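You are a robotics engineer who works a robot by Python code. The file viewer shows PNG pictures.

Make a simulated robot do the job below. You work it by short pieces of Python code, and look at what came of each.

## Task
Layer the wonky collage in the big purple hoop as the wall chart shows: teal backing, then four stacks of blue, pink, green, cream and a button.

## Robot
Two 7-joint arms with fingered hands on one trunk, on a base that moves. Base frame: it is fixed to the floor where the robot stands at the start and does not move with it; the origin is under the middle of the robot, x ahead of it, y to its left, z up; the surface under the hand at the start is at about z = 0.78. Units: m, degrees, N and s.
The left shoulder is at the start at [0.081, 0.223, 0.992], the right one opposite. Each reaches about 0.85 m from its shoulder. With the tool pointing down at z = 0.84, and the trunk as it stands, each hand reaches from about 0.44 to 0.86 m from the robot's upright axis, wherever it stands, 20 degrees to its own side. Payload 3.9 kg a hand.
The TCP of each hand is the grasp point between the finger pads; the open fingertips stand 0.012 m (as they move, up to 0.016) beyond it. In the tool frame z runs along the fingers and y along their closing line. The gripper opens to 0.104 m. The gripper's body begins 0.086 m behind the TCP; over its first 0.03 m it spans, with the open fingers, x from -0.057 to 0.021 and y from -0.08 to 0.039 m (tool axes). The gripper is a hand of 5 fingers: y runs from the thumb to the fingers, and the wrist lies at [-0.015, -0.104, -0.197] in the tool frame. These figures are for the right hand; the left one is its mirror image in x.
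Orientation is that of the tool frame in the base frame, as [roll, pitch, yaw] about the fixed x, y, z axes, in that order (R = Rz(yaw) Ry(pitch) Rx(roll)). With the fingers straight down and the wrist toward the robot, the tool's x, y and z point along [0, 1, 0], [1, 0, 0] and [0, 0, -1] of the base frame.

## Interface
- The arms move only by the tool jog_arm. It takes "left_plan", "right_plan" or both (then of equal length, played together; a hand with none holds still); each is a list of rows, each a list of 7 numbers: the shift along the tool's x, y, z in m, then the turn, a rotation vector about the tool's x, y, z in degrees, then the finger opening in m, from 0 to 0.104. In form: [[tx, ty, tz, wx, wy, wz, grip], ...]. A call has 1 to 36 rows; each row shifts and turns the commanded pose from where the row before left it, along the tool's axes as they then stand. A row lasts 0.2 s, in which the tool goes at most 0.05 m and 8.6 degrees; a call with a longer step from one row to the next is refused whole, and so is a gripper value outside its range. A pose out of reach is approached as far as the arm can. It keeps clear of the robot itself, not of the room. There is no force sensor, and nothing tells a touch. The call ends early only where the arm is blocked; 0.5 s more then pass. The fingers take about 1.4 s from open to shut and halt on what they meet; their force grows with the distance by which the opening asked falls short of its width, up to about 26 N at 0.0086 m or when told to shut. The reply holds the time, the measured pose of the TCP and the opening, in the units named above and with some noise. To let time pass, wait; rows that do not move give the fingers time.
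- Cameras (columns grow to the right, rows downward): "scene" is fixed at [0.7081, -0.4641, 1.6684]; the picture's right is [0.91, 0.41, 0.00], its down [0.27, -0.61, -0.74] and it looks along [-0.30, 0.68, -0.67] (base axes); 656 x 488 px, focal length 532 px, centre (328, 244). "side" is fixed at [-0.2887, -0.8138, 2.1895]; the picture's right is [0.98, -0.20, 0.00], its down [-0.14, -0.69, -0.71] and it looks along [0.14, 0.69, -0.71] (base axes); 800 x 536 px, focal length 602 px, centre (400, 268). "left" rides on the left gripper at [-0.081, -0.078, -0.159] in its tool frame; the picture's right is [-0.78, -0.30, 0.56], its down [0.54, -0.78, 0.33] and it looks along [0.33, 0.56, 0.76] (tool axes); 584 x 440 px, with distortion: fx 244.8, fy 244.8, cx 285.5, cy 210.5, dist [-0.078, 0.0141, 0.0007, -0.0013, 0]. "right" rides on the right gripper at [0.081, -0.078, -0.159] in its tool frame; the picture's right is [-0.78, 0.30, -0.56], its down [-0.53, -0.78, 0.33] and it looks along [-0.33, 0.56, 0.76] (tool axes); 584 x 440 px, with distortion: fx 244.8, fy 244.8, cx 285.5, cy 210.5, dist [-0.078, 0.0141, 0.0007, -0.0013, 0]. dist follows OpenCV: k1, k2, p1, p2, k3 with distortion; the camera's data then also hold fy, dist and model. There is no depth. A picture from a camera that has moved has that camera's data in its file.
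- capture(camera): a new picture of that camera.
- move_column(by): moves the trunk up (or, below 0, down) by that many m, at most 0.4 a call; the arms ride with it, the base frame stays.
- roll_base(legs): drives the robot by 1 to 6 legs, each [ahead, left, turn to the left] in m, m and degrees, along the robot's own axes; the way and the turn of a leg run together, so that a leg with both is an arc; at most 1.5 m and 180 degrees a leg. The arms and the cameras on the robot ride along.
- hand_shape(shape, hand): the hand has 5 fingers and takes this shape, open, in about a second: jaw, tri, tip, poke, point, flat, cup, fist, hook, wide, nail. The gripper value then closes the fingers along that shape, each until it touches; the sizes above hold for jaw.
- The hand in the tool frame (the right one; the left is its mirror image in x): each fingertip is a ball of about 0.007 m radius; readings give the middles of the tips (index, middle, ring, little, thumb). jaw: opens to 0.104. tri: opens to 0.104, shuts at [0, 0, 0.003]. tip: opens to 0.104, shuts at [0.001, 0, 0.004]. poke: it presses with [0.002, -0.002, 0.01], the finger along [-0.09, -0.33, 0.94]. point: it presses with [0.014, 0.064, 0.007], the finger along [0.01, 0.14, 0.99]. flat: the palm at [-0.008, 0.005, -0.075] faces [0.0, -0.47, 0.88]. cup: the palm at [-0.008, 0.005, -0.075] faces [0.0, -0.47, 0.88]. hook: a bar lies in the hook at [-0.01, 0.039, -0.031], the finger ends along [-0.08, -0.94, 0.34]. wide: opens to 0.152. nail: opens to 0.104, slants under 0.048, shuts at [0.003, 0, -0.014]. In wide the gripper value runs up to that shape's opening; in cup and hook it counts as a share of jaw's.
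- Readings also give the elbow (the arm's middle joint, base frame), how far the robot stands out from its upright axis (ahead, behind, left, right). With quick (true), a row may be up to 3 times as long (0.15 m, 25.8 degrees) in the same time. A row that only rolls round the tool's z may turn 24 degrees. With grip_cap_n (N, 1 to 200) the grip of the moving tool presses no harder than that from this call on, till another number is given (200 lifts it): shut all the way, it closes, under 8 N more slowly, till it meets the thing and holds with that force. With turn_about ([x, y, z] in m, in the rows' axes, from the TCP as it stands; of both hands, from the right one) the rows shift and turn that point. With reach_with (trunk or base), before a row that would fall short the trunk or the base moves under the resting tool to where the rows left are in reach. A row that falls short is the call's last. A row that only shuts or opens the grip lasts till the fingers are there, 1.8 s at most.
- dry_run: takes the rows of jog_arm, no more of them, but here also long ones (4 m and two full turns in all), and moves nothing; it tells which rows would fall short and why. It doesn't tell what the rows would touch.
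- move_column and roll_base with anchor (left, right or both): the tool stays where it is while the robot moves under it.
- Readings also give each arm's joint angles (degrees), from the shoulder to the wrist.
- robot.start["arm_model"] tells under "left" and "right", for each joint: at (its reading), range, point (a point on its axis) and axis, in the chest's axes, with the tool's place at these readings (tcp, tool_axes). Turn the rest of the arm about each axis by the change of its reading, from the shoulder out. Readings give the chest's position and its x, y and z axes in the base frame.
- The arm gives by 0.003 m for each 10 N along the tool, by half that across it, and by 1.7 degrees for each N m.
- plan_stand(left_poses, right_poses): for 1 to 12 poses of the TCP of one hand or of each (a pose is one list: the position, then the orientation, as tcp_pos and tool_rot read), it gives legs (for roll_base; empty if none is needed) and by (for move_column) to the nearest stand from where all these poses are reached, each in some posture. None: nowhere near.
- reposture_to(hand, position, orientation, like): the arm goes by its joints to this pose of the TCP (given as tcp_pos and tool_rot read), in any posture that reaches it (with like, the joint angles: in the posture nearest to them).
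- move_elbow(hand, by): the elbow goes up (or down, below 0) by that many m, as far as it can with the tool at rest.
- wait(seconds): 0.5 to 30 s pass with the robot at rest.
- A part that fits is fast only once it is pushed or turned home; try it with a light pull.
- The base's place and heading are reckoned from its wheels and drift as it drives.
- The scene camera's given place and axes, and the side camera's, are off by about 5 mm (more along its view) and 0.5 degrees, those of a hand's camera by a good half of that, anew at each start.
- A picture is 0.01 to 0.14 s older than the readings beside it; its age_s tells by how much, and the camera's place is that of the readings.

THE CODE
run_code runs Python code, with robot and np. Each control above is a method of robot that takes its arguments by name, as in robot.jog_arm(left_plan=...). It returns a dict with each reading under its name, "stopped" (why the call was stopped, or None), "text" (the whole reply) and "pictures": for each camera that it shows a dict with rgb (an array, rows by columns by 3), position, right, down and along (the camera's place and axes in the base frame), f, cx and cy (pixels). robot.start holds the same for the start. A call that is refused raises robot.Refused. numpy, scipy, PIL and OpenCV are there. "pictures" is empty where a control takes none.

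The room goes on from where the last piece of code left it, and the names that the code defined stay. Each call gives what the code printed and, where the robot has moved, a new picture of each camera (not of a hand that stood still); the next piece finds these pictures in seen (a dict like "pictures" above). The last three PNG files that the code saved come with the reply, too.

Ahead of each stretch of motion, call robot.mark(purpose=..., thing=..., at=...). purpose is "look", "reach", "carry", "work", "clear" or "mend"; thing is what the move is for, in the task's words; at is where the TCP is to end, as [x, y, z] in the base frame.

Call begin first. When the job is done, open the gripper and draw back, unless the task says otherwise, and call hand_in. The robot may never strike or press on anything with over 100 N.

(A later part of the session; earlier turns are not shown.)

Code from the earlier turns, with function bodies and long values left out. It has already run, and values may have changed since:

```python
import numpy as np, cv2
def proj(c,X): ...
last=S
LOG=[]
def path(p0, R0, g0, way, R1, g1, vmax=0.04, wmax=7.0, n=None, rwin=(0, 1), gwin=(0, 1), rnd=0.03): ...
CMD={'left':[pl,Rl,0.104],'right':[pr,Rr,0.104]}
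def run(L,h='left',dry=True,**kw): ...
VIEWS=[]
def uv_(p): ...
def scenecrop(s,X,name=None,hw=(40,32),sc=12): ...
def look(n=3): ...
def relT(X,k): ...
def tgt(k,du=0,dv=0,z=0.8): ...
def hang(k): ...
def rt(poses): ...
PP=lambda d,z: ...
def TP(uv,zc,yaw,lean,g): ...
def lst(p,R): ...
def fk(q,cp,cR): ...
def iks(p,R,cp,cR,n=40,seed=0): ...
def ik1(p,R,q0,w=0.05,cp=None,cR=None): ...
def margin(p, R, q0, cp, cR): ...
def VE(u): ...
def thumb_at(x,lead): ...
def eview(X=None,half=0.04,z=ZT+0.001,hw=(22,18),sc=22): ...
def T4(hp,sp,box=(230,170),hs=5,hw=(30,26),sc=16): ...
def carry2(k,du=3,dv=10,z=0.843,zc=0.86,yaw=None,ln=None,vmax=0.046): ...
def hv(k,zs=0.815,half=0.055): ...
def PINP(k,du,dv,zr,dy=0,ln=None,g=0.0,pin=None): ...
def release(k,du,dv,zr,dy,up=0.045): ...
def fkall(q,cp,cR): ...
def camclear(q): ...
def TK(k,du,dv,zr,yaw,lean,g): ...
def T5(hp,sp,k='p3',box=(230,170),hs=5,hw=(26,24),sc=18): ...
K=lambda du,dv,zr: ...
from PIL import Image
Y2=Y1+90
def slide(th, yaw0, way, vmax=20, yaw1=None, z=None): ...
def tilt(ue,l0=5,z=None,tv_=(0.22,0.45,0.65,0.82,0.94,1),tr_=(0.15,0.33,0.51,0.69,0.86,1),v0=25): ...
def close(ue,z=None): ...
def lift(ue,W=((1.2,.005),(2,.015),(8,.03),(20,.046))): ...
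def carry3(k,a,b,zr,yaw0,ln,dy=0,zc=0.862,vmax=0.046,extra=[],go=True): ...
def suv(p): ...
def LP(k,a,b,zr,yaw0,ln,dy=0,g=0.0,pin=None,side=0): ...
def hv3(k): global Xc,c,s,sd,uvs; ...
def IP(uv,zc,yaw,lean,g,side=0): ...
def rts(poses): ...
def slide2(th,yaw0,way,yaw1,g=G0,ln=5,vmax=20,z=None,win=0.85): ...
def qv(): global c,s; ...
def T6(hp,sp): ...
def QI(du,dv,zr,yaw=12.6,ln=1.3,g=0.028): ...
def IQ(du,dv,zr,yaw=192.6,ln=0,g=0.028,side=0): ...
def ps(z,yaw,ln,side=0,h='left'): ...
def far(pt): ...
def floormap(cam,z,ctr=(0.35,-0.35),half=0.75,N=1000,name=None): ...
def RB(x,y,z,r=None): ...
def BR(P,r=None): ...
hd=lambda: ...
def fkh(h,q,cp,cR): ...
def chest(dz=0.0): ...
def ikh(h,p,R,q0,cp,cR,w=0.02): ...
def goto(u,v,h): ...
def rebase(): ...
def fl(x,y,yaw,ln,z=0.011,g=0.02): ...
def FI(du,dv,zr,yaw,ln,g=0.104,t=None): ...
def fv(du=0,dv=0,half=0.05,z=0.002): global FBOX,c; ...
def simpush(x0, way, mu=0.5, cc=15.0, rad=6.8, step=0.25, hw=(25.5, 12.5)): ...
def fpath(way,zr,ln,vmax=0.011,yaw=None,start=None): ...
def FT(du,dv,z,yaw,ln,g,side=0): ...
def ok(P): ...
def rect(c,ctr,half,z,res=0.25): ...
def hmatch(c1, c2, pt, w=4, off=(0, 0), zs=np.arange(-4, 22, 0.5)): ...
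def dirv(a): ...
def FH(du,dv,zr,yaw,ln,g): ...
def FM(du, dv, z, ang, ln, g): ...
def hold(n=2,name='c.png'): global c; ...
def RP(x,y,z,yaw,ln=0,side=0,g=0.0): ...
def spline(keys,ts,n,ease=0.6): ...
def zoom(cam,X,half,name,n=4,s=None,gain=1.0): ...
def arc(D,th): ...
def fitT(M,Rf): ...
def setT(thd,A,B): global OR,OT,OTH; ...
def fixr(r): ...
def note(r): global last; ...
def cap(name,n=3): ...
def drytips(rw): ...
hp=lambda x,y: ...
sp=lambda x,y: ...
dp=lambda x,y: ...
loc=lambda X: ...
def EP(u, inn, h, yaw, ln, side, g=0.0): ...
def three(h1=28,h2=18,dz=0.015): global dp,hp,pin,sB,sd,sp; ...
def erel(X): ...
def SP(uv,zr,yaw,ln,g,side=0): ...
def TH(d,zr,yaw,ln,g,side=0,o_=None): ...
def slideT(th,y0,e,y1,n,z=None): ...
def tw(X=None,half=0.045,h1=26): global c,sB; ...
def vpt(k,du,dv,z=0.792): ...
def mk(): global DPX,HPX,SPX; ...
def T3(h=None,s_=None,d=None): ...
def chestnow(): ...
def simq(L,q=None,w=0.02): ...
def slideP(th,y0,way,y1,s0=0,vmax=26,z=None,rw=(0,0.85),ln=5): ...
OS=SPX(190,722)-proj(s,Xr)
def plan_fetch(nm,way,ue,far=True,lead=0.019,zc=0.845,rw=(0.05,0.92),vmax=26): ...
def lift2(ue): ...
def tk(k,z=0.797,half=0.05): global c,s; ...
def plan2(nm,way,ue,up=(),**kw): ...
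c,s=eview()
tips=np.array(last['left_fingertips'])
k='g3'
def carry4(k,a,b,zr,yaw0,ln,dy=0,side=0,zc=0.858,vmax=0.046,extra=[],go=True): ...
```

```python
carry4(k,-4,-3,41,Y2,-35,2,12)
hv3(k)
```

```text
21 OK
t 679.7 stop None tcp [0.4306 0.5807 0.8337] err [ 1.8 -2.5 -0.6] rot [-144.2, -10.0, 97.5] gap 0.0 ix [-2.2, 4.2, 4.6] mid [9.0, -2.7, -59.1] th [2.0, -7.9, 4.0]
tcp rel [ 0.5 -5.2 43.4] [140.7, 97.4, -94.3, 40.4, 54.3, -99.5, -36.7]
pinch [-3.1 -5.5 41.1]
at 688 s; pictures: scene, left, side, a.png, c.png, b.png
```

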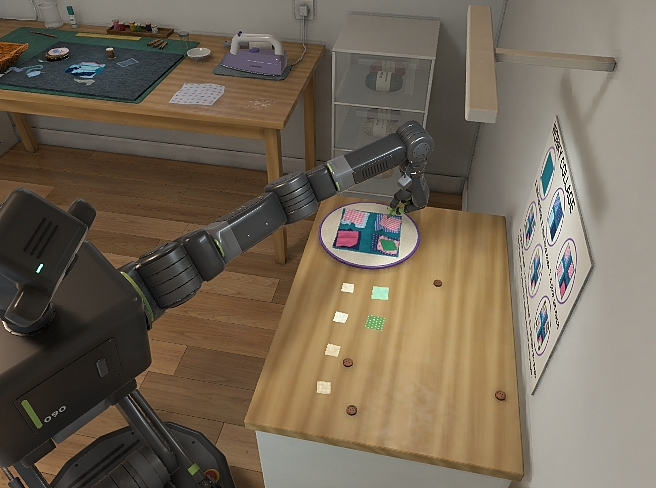

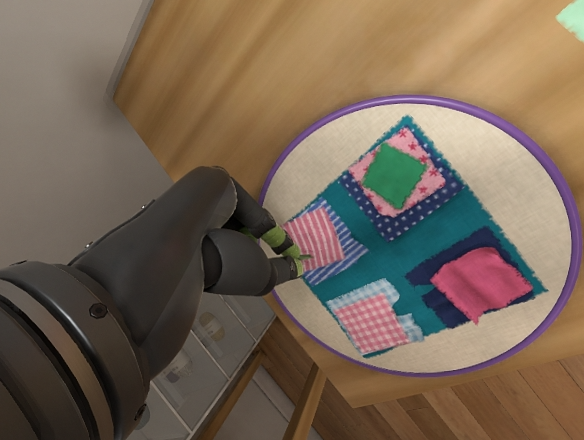

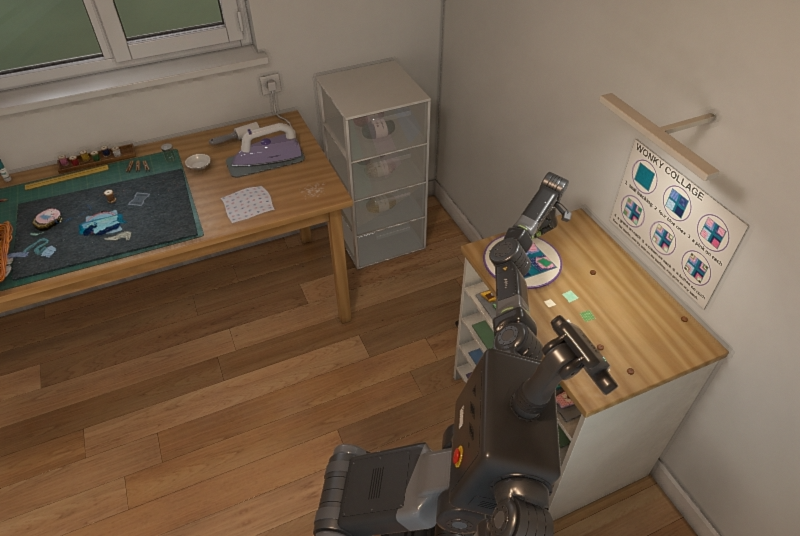

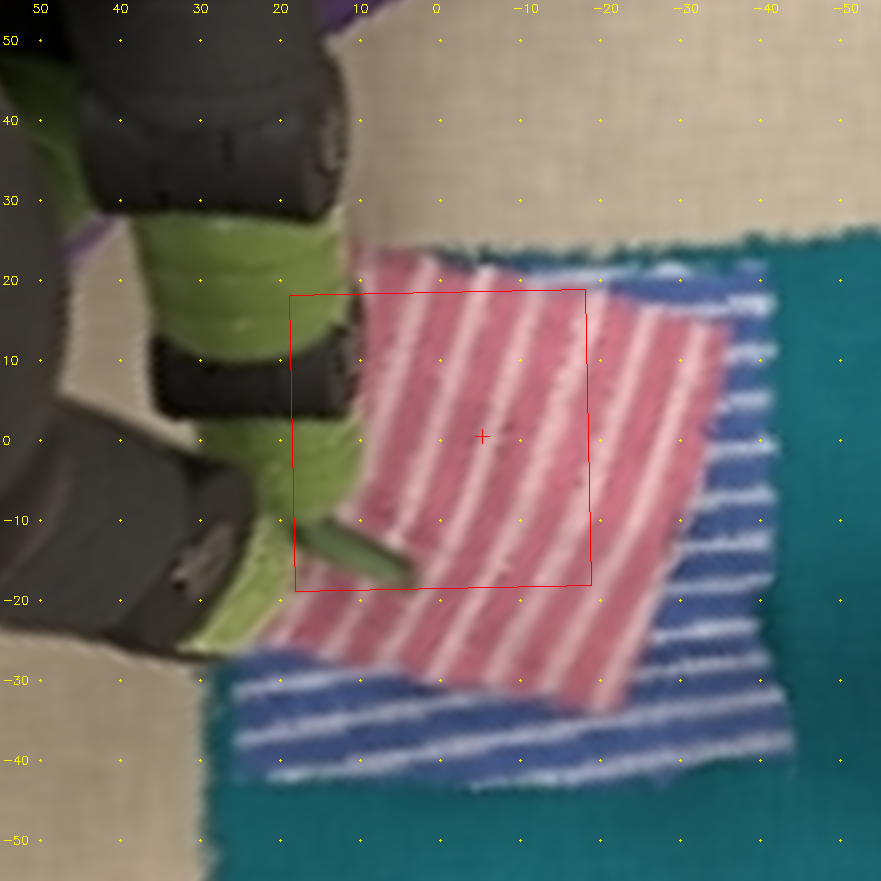

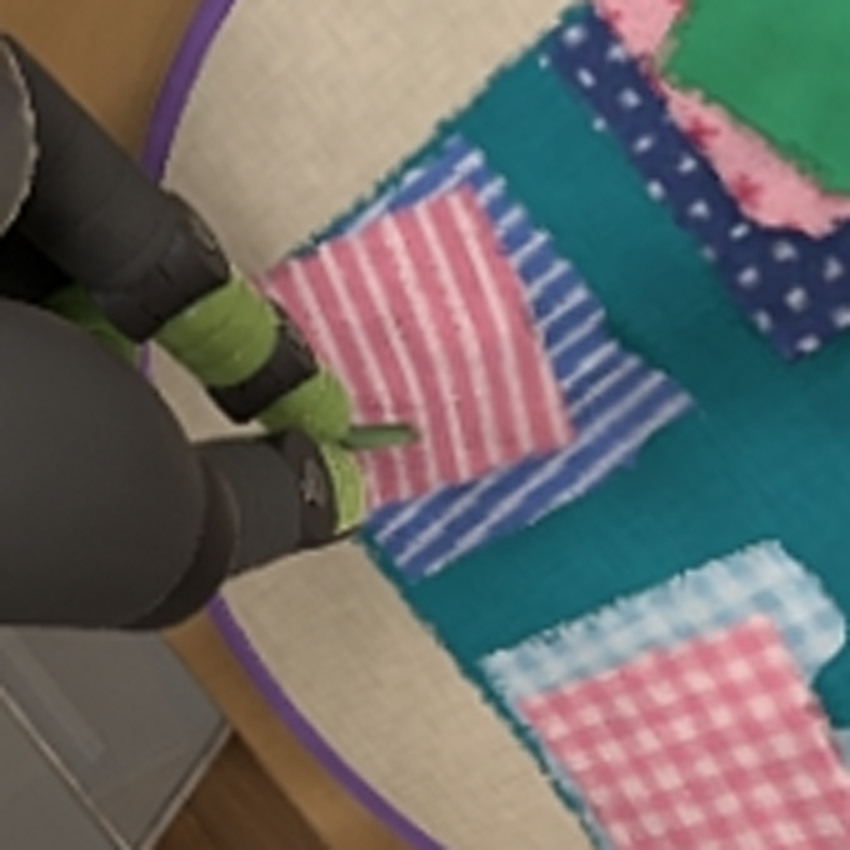

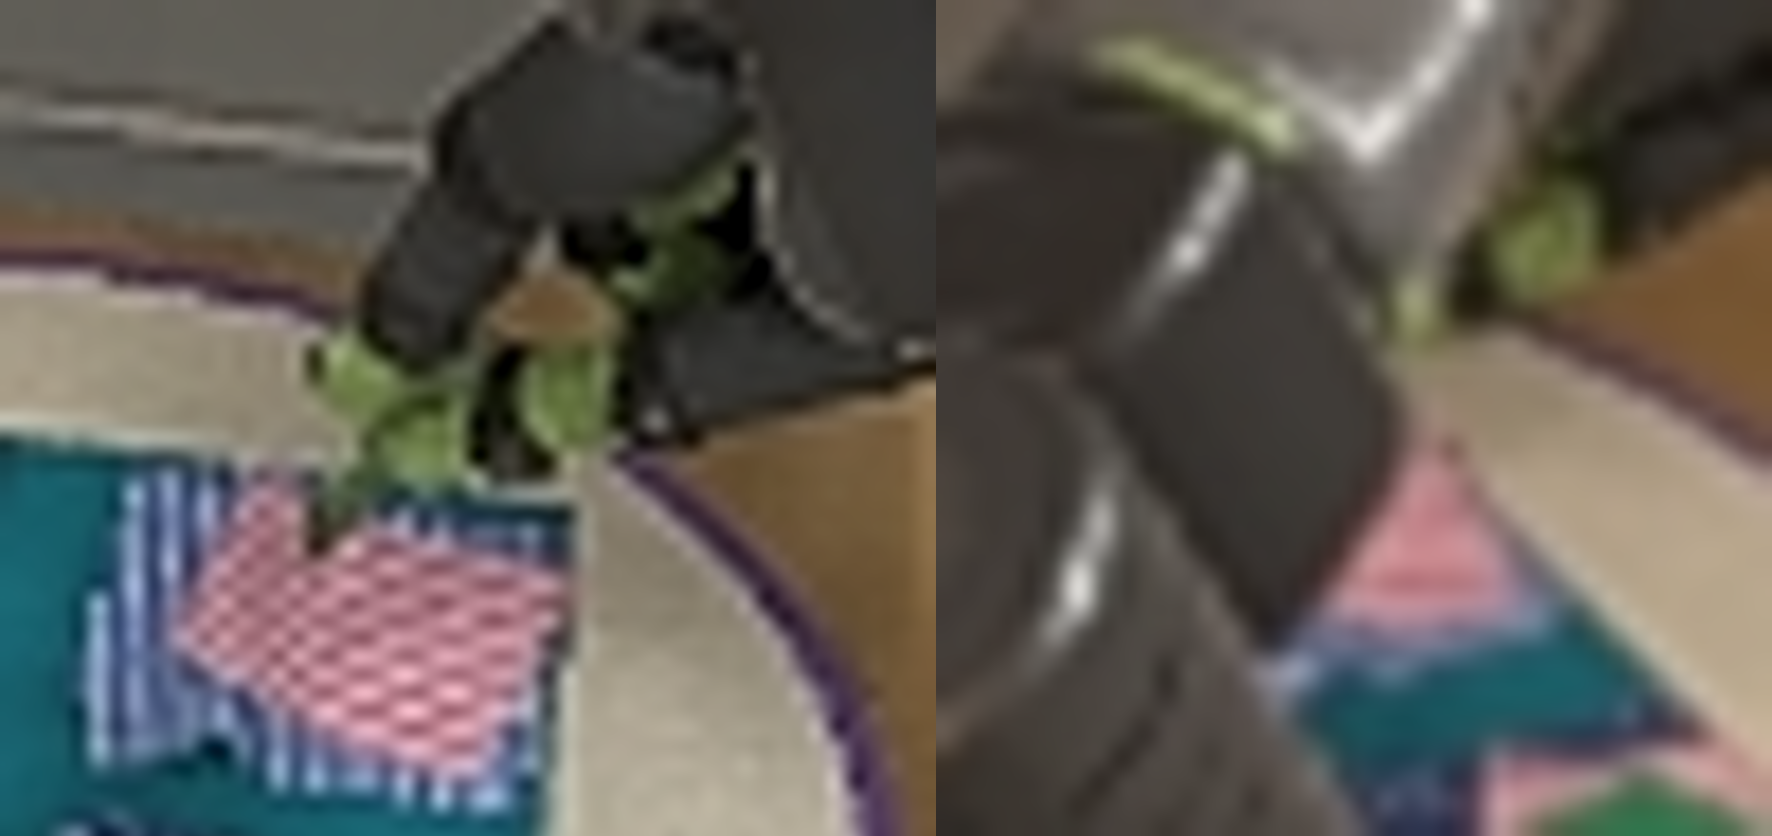

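```python
mk()
print('bottom right',T3((-17.5,3),(315,555)))
print('alt',T3((-15.5,3.5),(315,555)))
print('top right',T3((-10,13),(455,385)))
print('pink near-right',T3((-34,-22.5),(175,635)))
print('pink far-right',T3((14.5,-36.5),(478,790)))
print('cam',relT(c['position'],k))
Image.fromarray(cv2.resize(np.clip(c['rgb'][235:285,275:325]*1.5,0,255).astype(np.uint8),None,fx=17,fy=17,interpolation=cv2.INTER_LANCZOS4)).save('c.png')
s2=cap('scene',8); scenecrop(s2,tgt(k,-0.005,0,0.822),'b.png',hw=(12,12),sc=36)
```

```text
bottom right ([-15.3, 0.0, 5.2], [[-0.6, -1.4], [-0.5, -0.2]])
alt ([-14.6, 2.0, 3.2], [[-0.2, -0.5], [-0.2, -0.1]])
top right ([2.2, -25.7, 59.4], [[-1.6, -3.6], [-1.0, -0.4]])
pink near-right ([-31.4, -26.0, 8.0], [[-0.2, -0.7], [-0.2, -0.1]])
pink far-right ([14.4, -33.3, -7.0], [[-0.1, -0.2], [-0.1, -0.0]])
cam [  22.6 -116.6  200.9]
at 690 s; pictures: c.png, b.png
```

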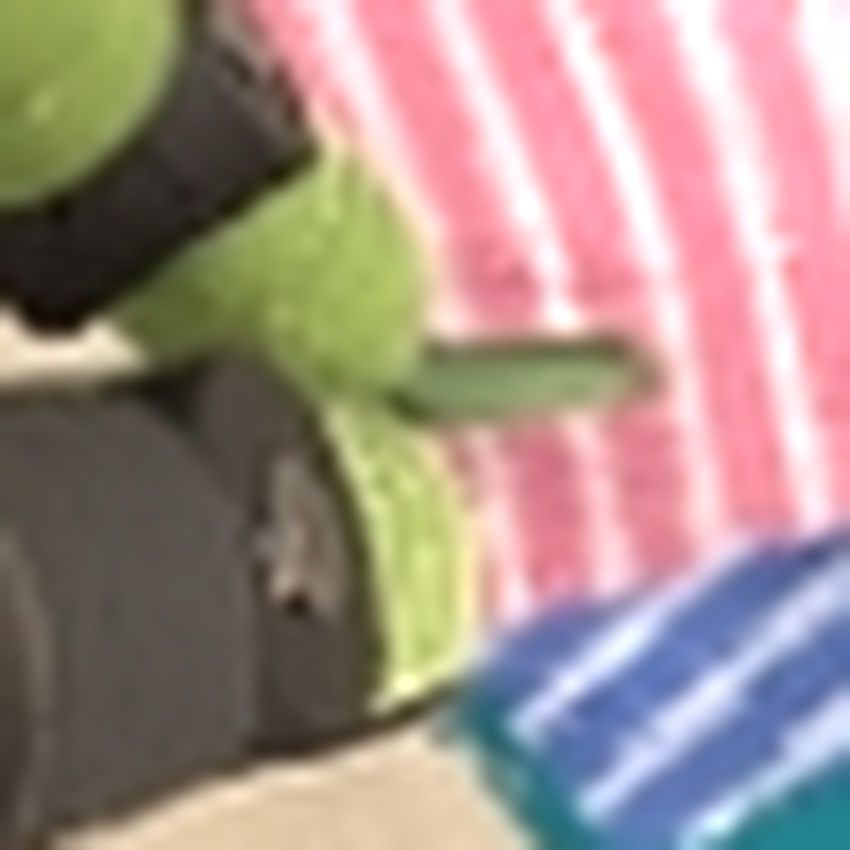

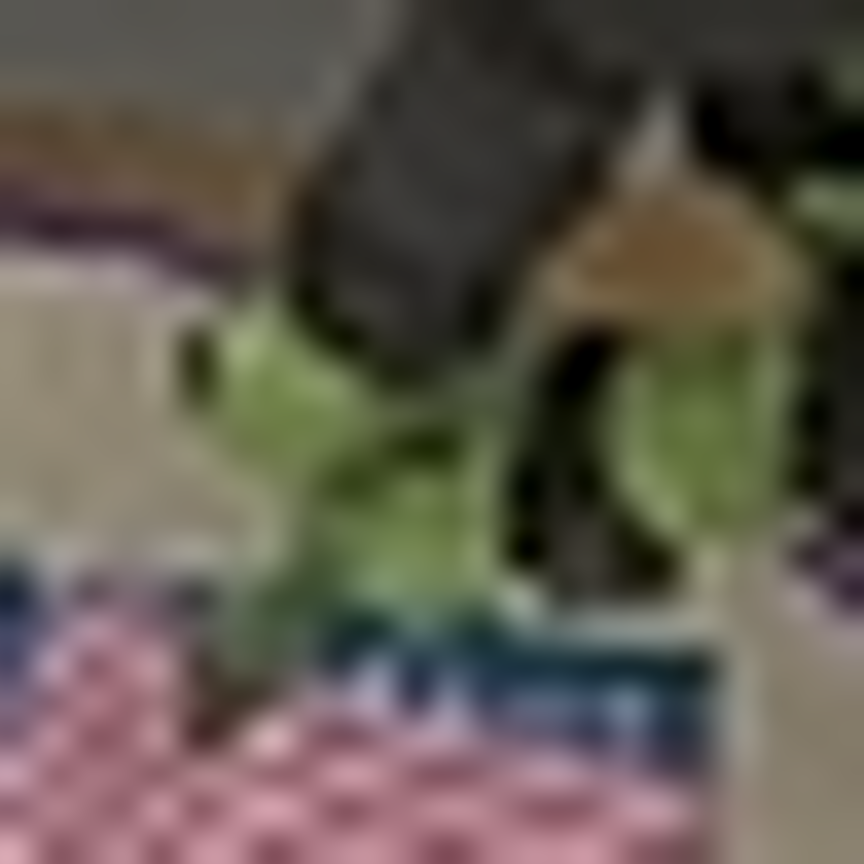

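```python
def patchpts(c,size,top,off,phi,droop=0,n=7):
    t=c['tips']; P=(t[0]+t[4])/2; nn=(t[0]-t[4]); nn/=np.linalg.norm(nn)
    zz=np.array([0,0,1.0]); zz-=nn*(zz@nn); zz/=np.linalg.norm(zz); xx=np.cross(nn,zz)
    f=np.radians(phi); ex=np.cos(f)*xx-np.sin(f)*zz; ez=np.sin(f)*xx+np.cos(f)*zz
    out=[]
    for a,b in [(-.5,b) for b in np.linspace(0,1,n)]+[(a,1) for a in np.linspace(-.5,.5,n)]+[(.5,b) for b in np.linspace(1,0,n)]+[(a,0) for a in np.linspace(.5,-.5,n)]:
        v=(a*size+off)*ex+(b*size-top)*ez; h=max(v@zz,0)
        out.append(c['tcp']+c['R']@(P+(v+nn*droop*h*h/900)/1000))
    return np.array(out)
def ovl(c,Ps,name,box=(275,235,325,285),sc=17,gain=1.4,off=(0,0)):
    im=cv2.resize(np.clip(c['rgb'][box[1]:box[3],box[0]:box[2]]*gain,0,255).astype(np.uint8),None,fx=sc,fy=sc,interpolation=cv2.INTER_LANCZOS4)
    for P,col in zip(Ps,[(255,0,0),(0,0,255),(255,255,0),(0,255,255)]):
        q=((proj(c,P)+off-box[:2]+0.5)*sc).astype(np.int32); cv2.polylines(im,[q],True,col,1); cv2.circle(im,tuple(q[0]),5,col,1); cv2.circle(im,tuple(q[6]),8,col,2)
    if name: Image.fromarray(im).save(name)
    return im
c0=VIEWS[-2]; print(c0['tips'][[0,4]]*1000, c['tips'][[0,4]]*1000)
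M=[(37,8,1.5,0,0),(37,8,1.5,15,4),(37,8,1.5,30,4)]
a=ovl(c0,[patchpts(c0,*m) for m in M],None,box=(275,230,335,290),sc=14); b=ovl(c,[patchpts(c,*m) for m in M],None,box=(275,230,335,290),sc=14)
Image.fromarray(np.hstack([a,b])).save('a.png')
u0=proj(s2,c['tcp']).round().astype(int); ovl(s2,[patchpts(c,*m) for m in M],'b.png',box=(u0[0]-18,u0[1]-10,u0[0]+10,u0[1]+18),sc=30,gain=1.2,off=OS)
```

```text
[[-2.2  4.8  3.7]
 [ 0.2 -8.1  3.9]] [[-2.2  4.2  4.6]
 [ 2.  -7.9  4. ]]
at 690 s; pictures: a.png, b.png
```

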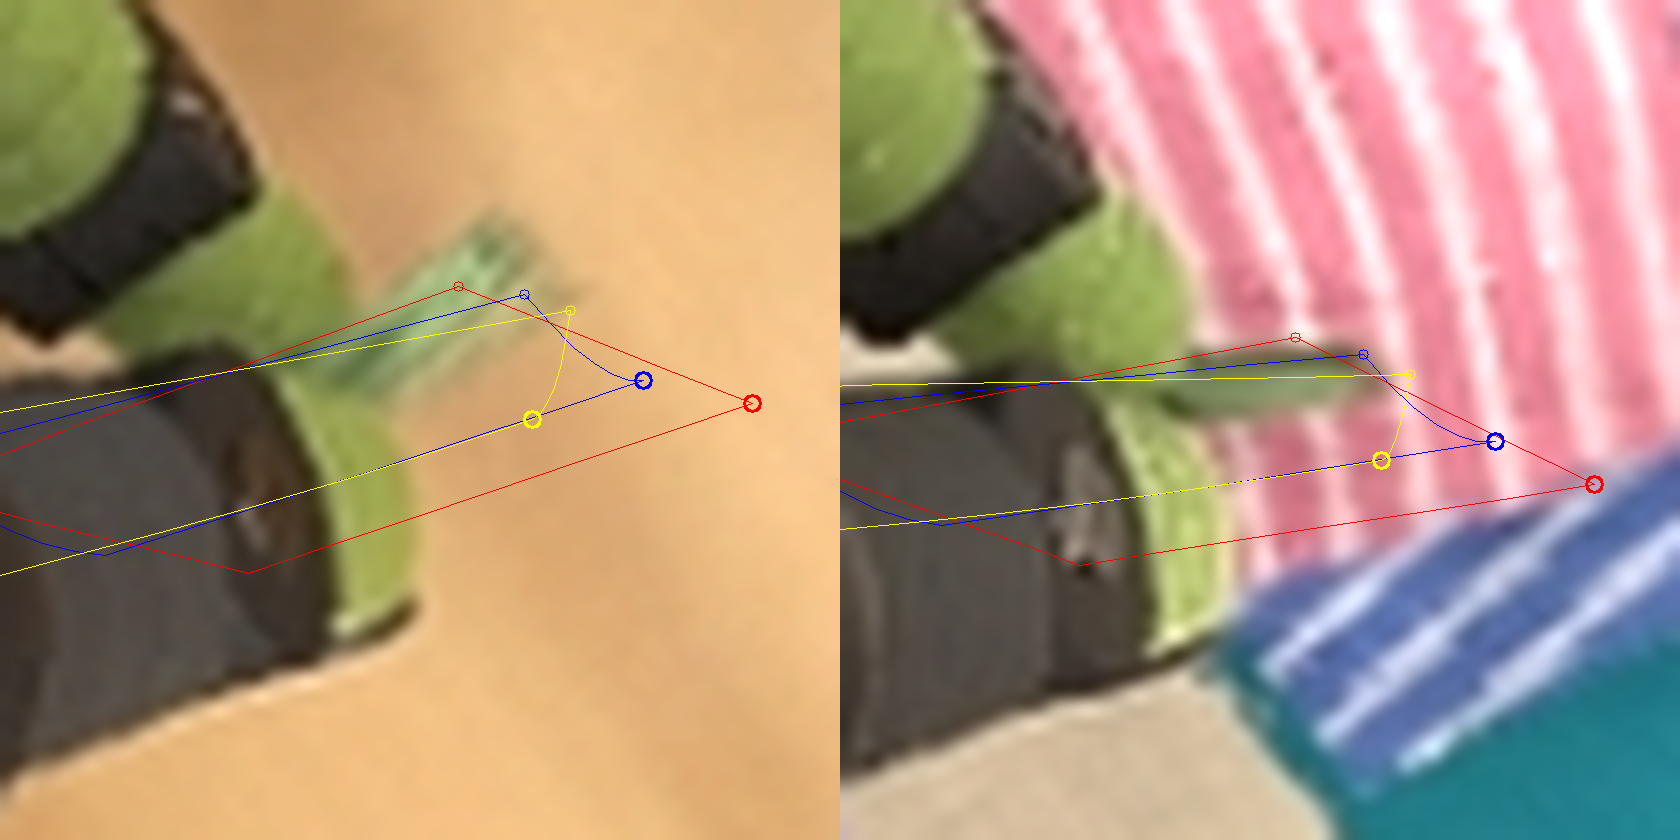

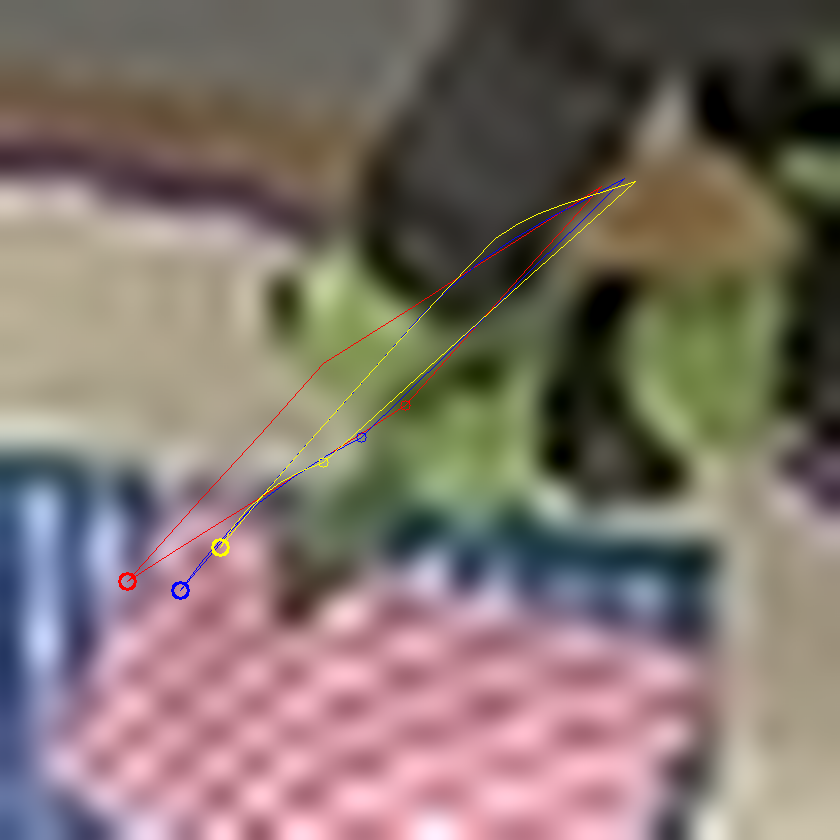

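```python
L=[LP(k,a,b,z,Y2,ln,dy,side=sd_) for a,b,z,ln,dy,sd_ in ((-8,-3,37.5,-36,4,11.5),(-9,-3.5,33,-37,6,11),(-5.5,-4,29,-38,7,11),(-2,-4.5,25,-38,7,11))]
print(rt(L+[LP(k,18,-12,42,Y2,-35,7,0.023,side=11)])); run(L); hv3(k)
```

```text
OK
t 691.1 stop None tcp [0.4325 0.582  0.8164] err [ 1.5 -0.6 -1.7] rot [-141.6, -8.4, 102.7] gap 0.0 ix [-2.2, 4.2, 4.6] mid [9.0, -2.7, -59.1] th [1.4, -8.9, 4.9]
tcp rel [ 2.8 -5.  26.3] [137.5, 92.2, -100.7, 28.8, 61.4, -96.0, -34.7]
pinch [-0.8 -5.7 24.2]
at 694 s; pictures: scene, left, side, a.png, c.png, b.png
```

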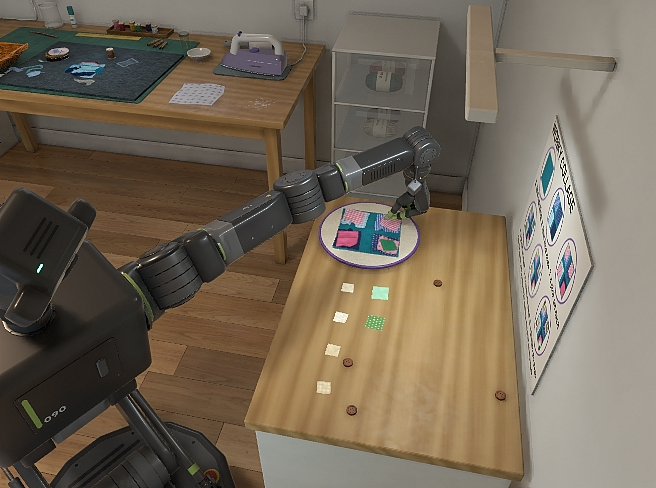

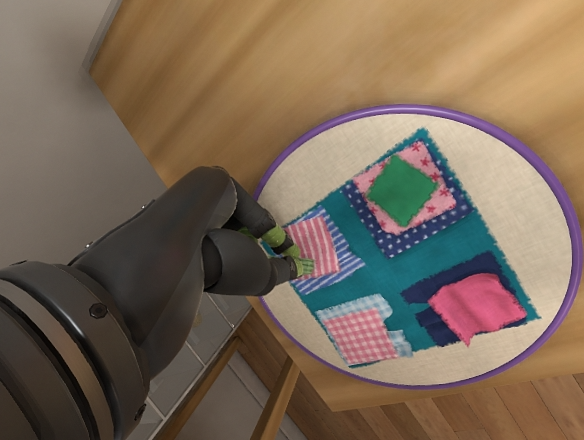

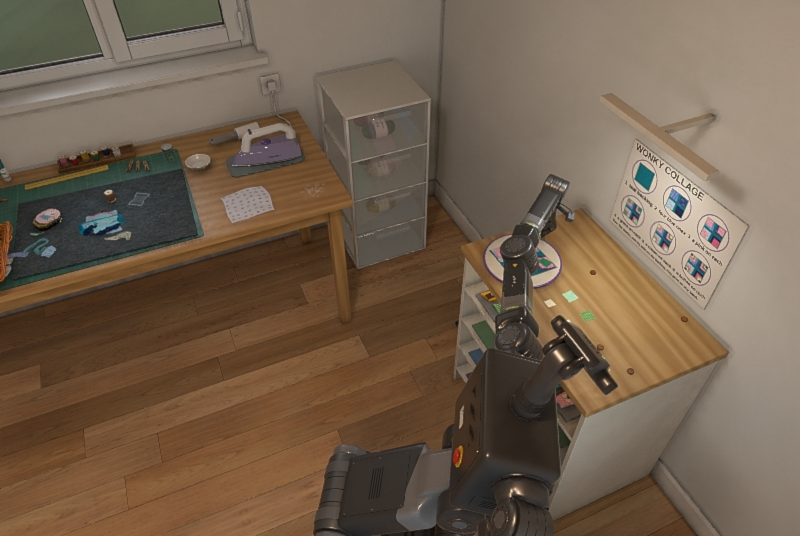

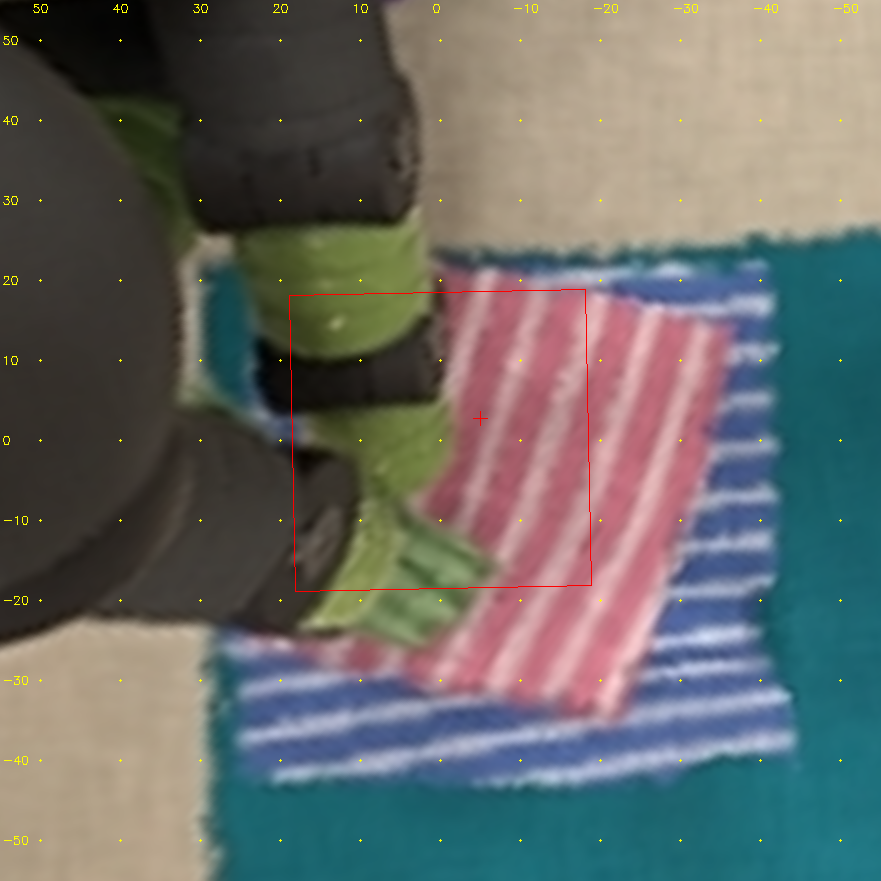

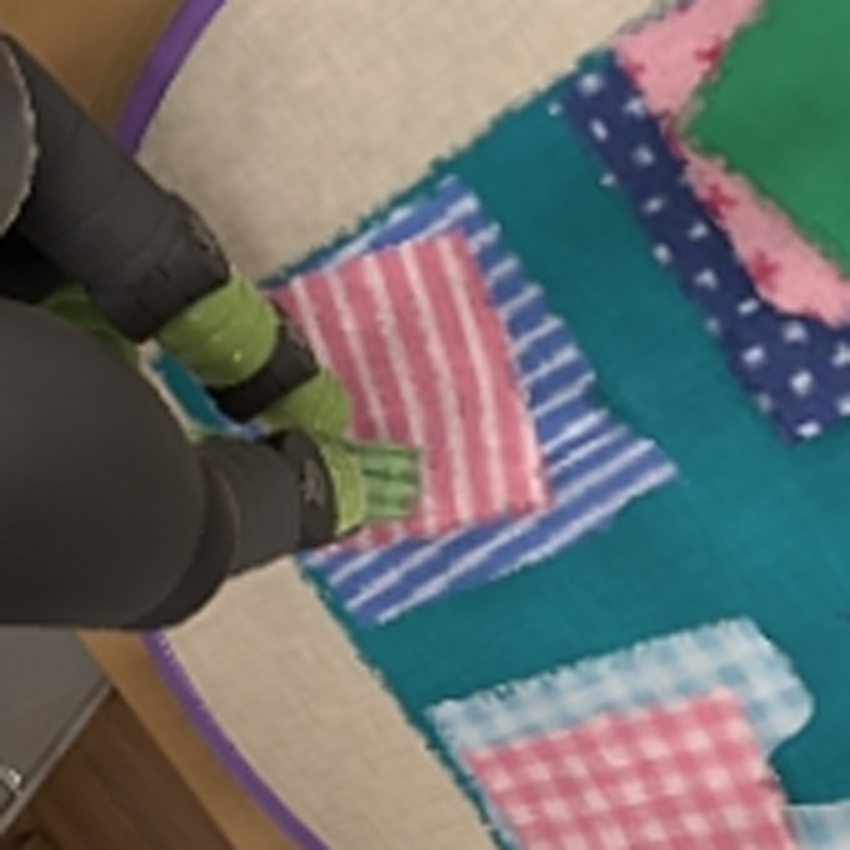

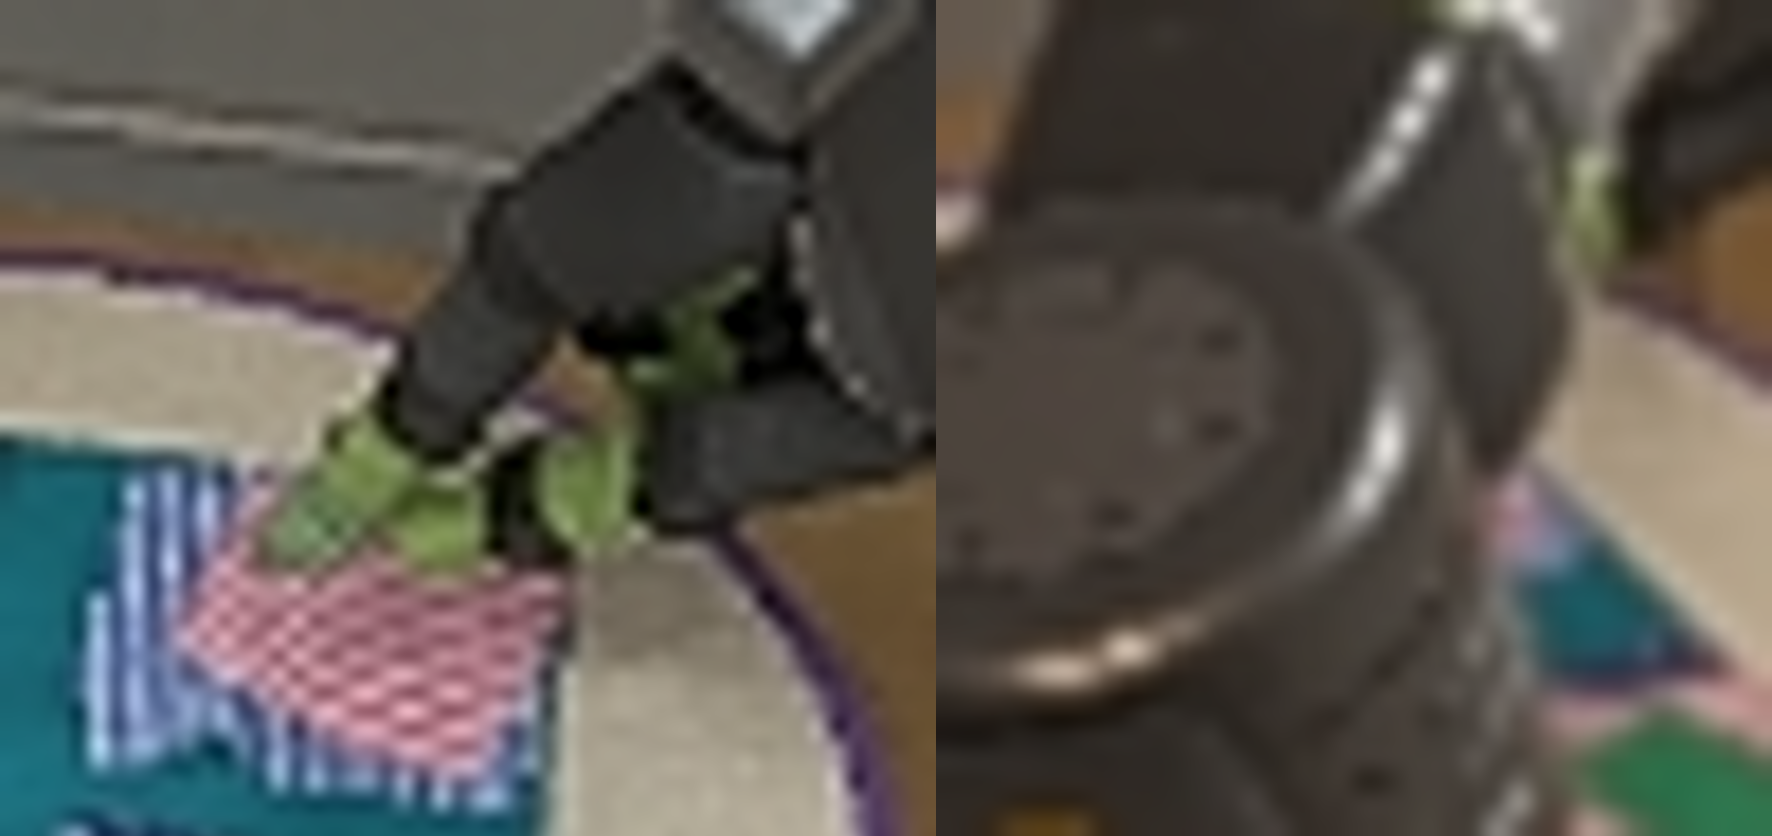

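```python
c=look(8); s2=cap('scene',12)
Image.fromarray(cv2.resize(np.clip(c['rgb'][235:290,258:325]*1.4,0,255).astype(np.uint8),None,fx=16,fy=16,interpolation=cv2.INTER_LANCZOS4)).save('c.png')
u0=proj(s2,c['tcp']).round().astype(int); a=ovl(s2,[],'b.png',box=(u0[0]-20,u0[1]-12,u0[0]+12,u0[1]+14),sc=32,gain=1.2,off=OS)
r=cap('right',2); Image.fromarray(r['rgb'].astype(np.uint8)).save('a.png')
```

```text
at 694 s; pictures: c.png, b.png, a.png
```

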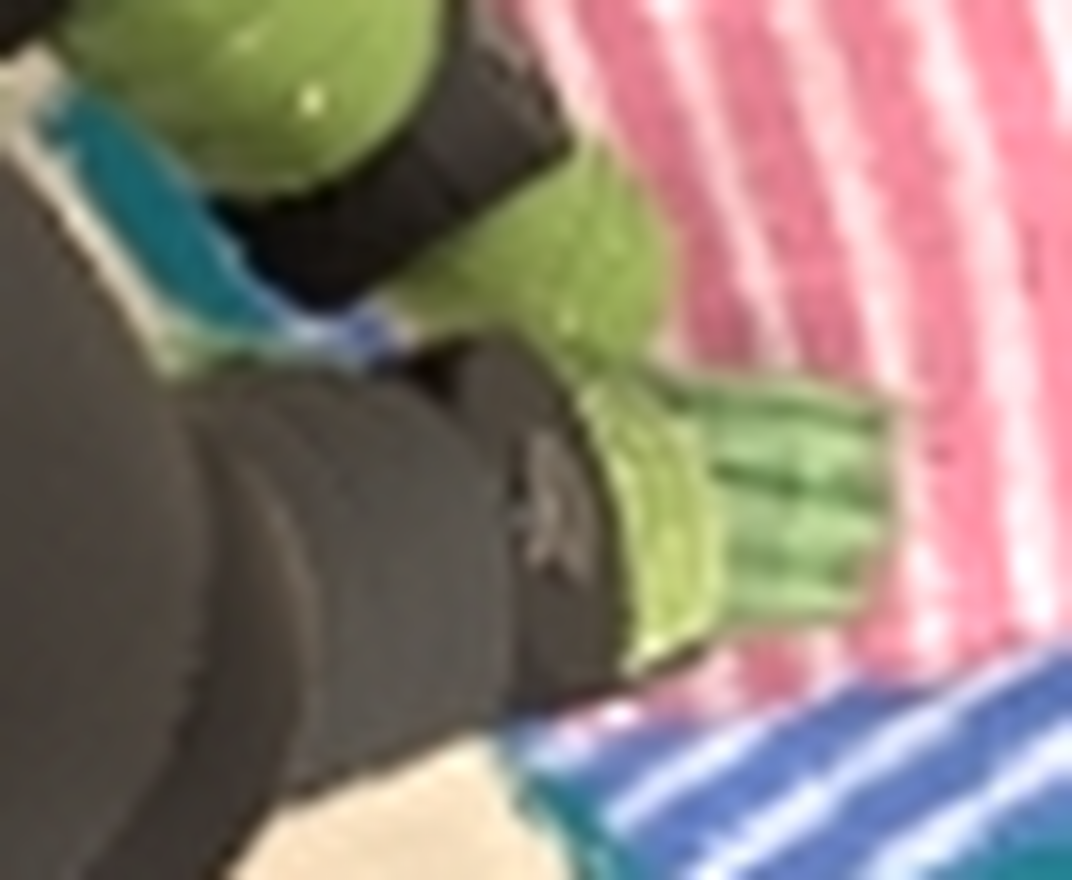

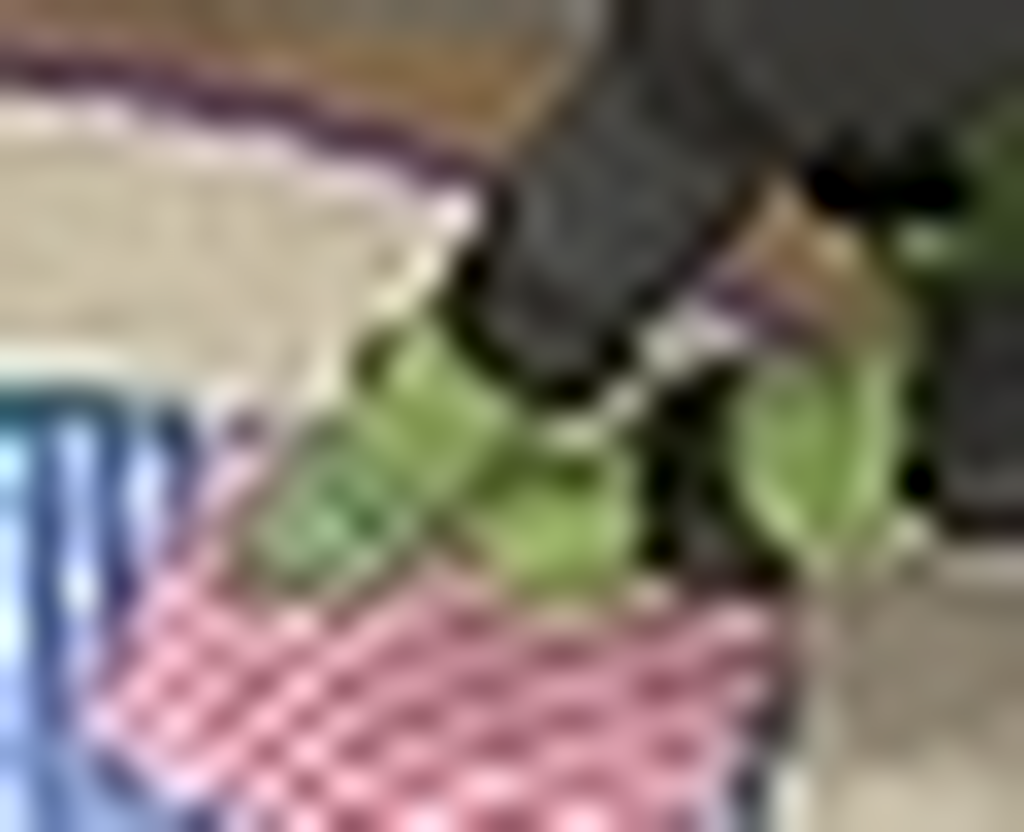

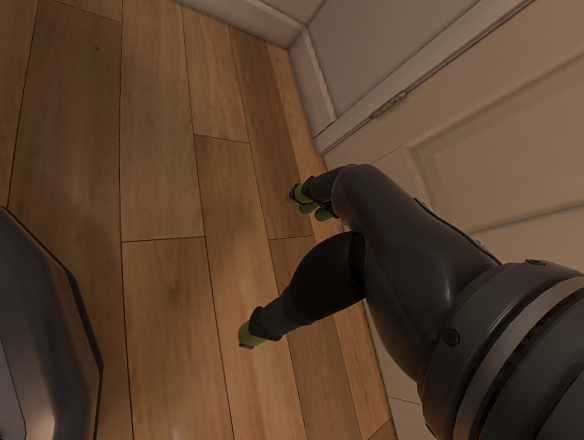

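```python
for dy,sd_,ln in ((37,11,-38),(37,14,-36),(32,12,-36),(37,16,-34)):
    L=[LP(k,a,b,z,Y2,l_,d_,side=s_) for a,b,z,l_,d_,s_ in ((-3,-5,28,-38,7+(dy-7)*0.2,11),(-4.5,-6,30,ln,7+(dy-7)*0.45,(11+sd_)/2),(-5.5,-7,30,ln,7+(dy-7)*0.72,sd_),(-5,-7.5,28.5,ln,7+(dy-7)*0.93,sd_),(-2.5,-8.5,25,ln,dy,sd_),(1,-9.3,22,ln,dy,sd_))]
    ex=[LP(k,2,-12,28,Y2,ln,dy,0.023,side=sd_),LP(k,10,-18,32,Y2,ln,dy,0.023,side=sd_)]
    print(dy,sd_,ln,rt(L+ex)[:130]); print(simq(L+ex)[-3:])
```

```text
37 11 -38 left hand would fall short: row 4 (row 4: the arm is stretched; short by 0.001 m and 6.0 degrees; no clear posture reaches the las
[(array([ 128.,   83., -103.,    7.,   71.,  -92.,  -15.]), np.float64(5.9), (103, 28), np.float64(1.016)), (array([ 130.,   82., -104.,    7.,   69.,  -93.,  -15.]), np.float64(5.3), (103, 29), np.float64(1.019)), (array([ 130.,   81., -104.,    7.,   70.,  -93.,  -14.]), np.float64(6.1), (103, 28), np.float64(1.021))]
37 14 -36 OK
[(array([ 129.,   85., -102.,   14.,   67.,  -92.,  -13.]), np.float64(0.0), (104, 25), np.float64(1.012)), (array([ 132.,   86., -101.,   16.,   64.,  -94.,  -12.]), np.float64(0.0), (104, 25), np.float64(1.012)), (array([ 130.,   83., -101.,   12.,   66.,  -93.,  -13.]), np.float64(0.0), (103, 26), np.float64(1.018))]
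32 12 -36 OK
[(array([ 132.,   86., -102.,   16.,   66.,  -93.,  -16.]), np.float64(0.0), (102, 30), np.float64(1.009)), (array([ 134.,   87., -101.,   18.,   63.,  -94.,  -15.]), np.float64(0.0), (102, 30), np.float64(1.01)), (array([ 132.,   85., -101.,   15.,   65.,  -94.,  -15.]), np.float64(0.0), (102, 30), np.float64(1.015))]
37 16 -34 OK
[(array([ 135.,   92., -101.,   28.,   59.,  -95.,   -7.]), np.float64(0.0), (105, 17), np.float64(0.997)), (array([ 136.,   92., -100.,   29.,   58.,  -96.,   -7.]), np.float64(0.0), (105, 18), np.float64(0.997)), (array([ 135.,   90., -101.,   28.,   59.,  -96.,   -6.]), np.float64(0.0), (105, 17), np.float64(1.002))]
at 694 s; pictures: scene, side
```

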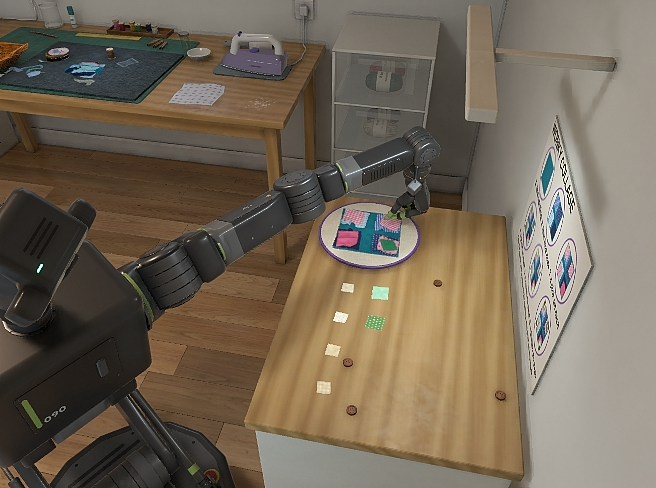

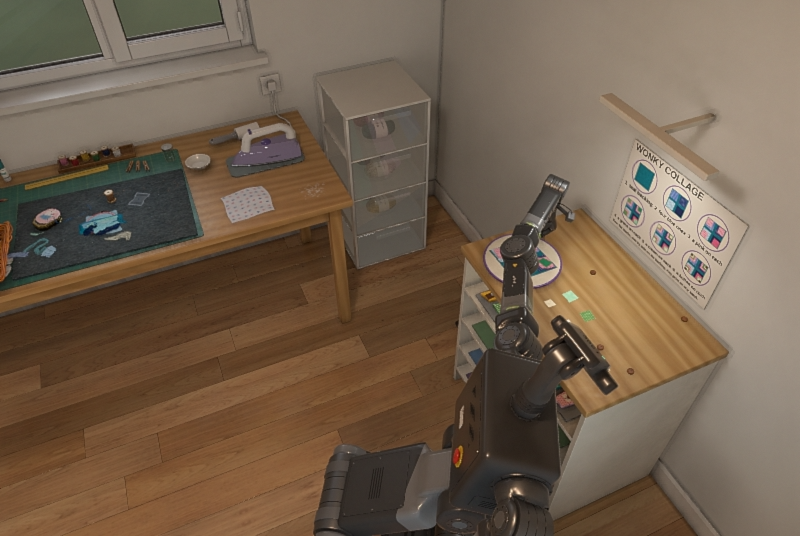

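```python
dy,sd_,ln=32,13,-36
L=[LP(k,a,b,z,Y2,l_,d_,side=s_) for a,b,z,l_,d_,s_ in ((-3,-5,29,-37.5,12,11.5),(-4.5,-6,32,-37,18.5,12),(-5.5,-7,32,ln,25,sd_),(-5,-7.5,29,ln,30.5,sd_),(-2.5,-8.5,25.5,ln,dy,sd_),(1,-9.3,22,ln,dy,sd_))]
run(L); hv3(k)
```

```text
t 695.9 stop None tcp [0.4347 0.5768 0.8135] err [ 0.6 -2.9 -1.7] rot [-143.1, -10.3, 127.1] gap 0.0 ix [-2.2, 4.2, 4.6] mid [9.0, -2.7, -59.1] th [2.1, -7.1, 4.3]
tcp rel [ 4.3 -9.6 23.2] [133.5, 88.9, -100.7, 21.7, 62.7, -94.7, -13.8]
pinch [  1.3 -11.7  21. ]
at 702 s; pictures: scene, left, side, a.png, c.png, b.png
```

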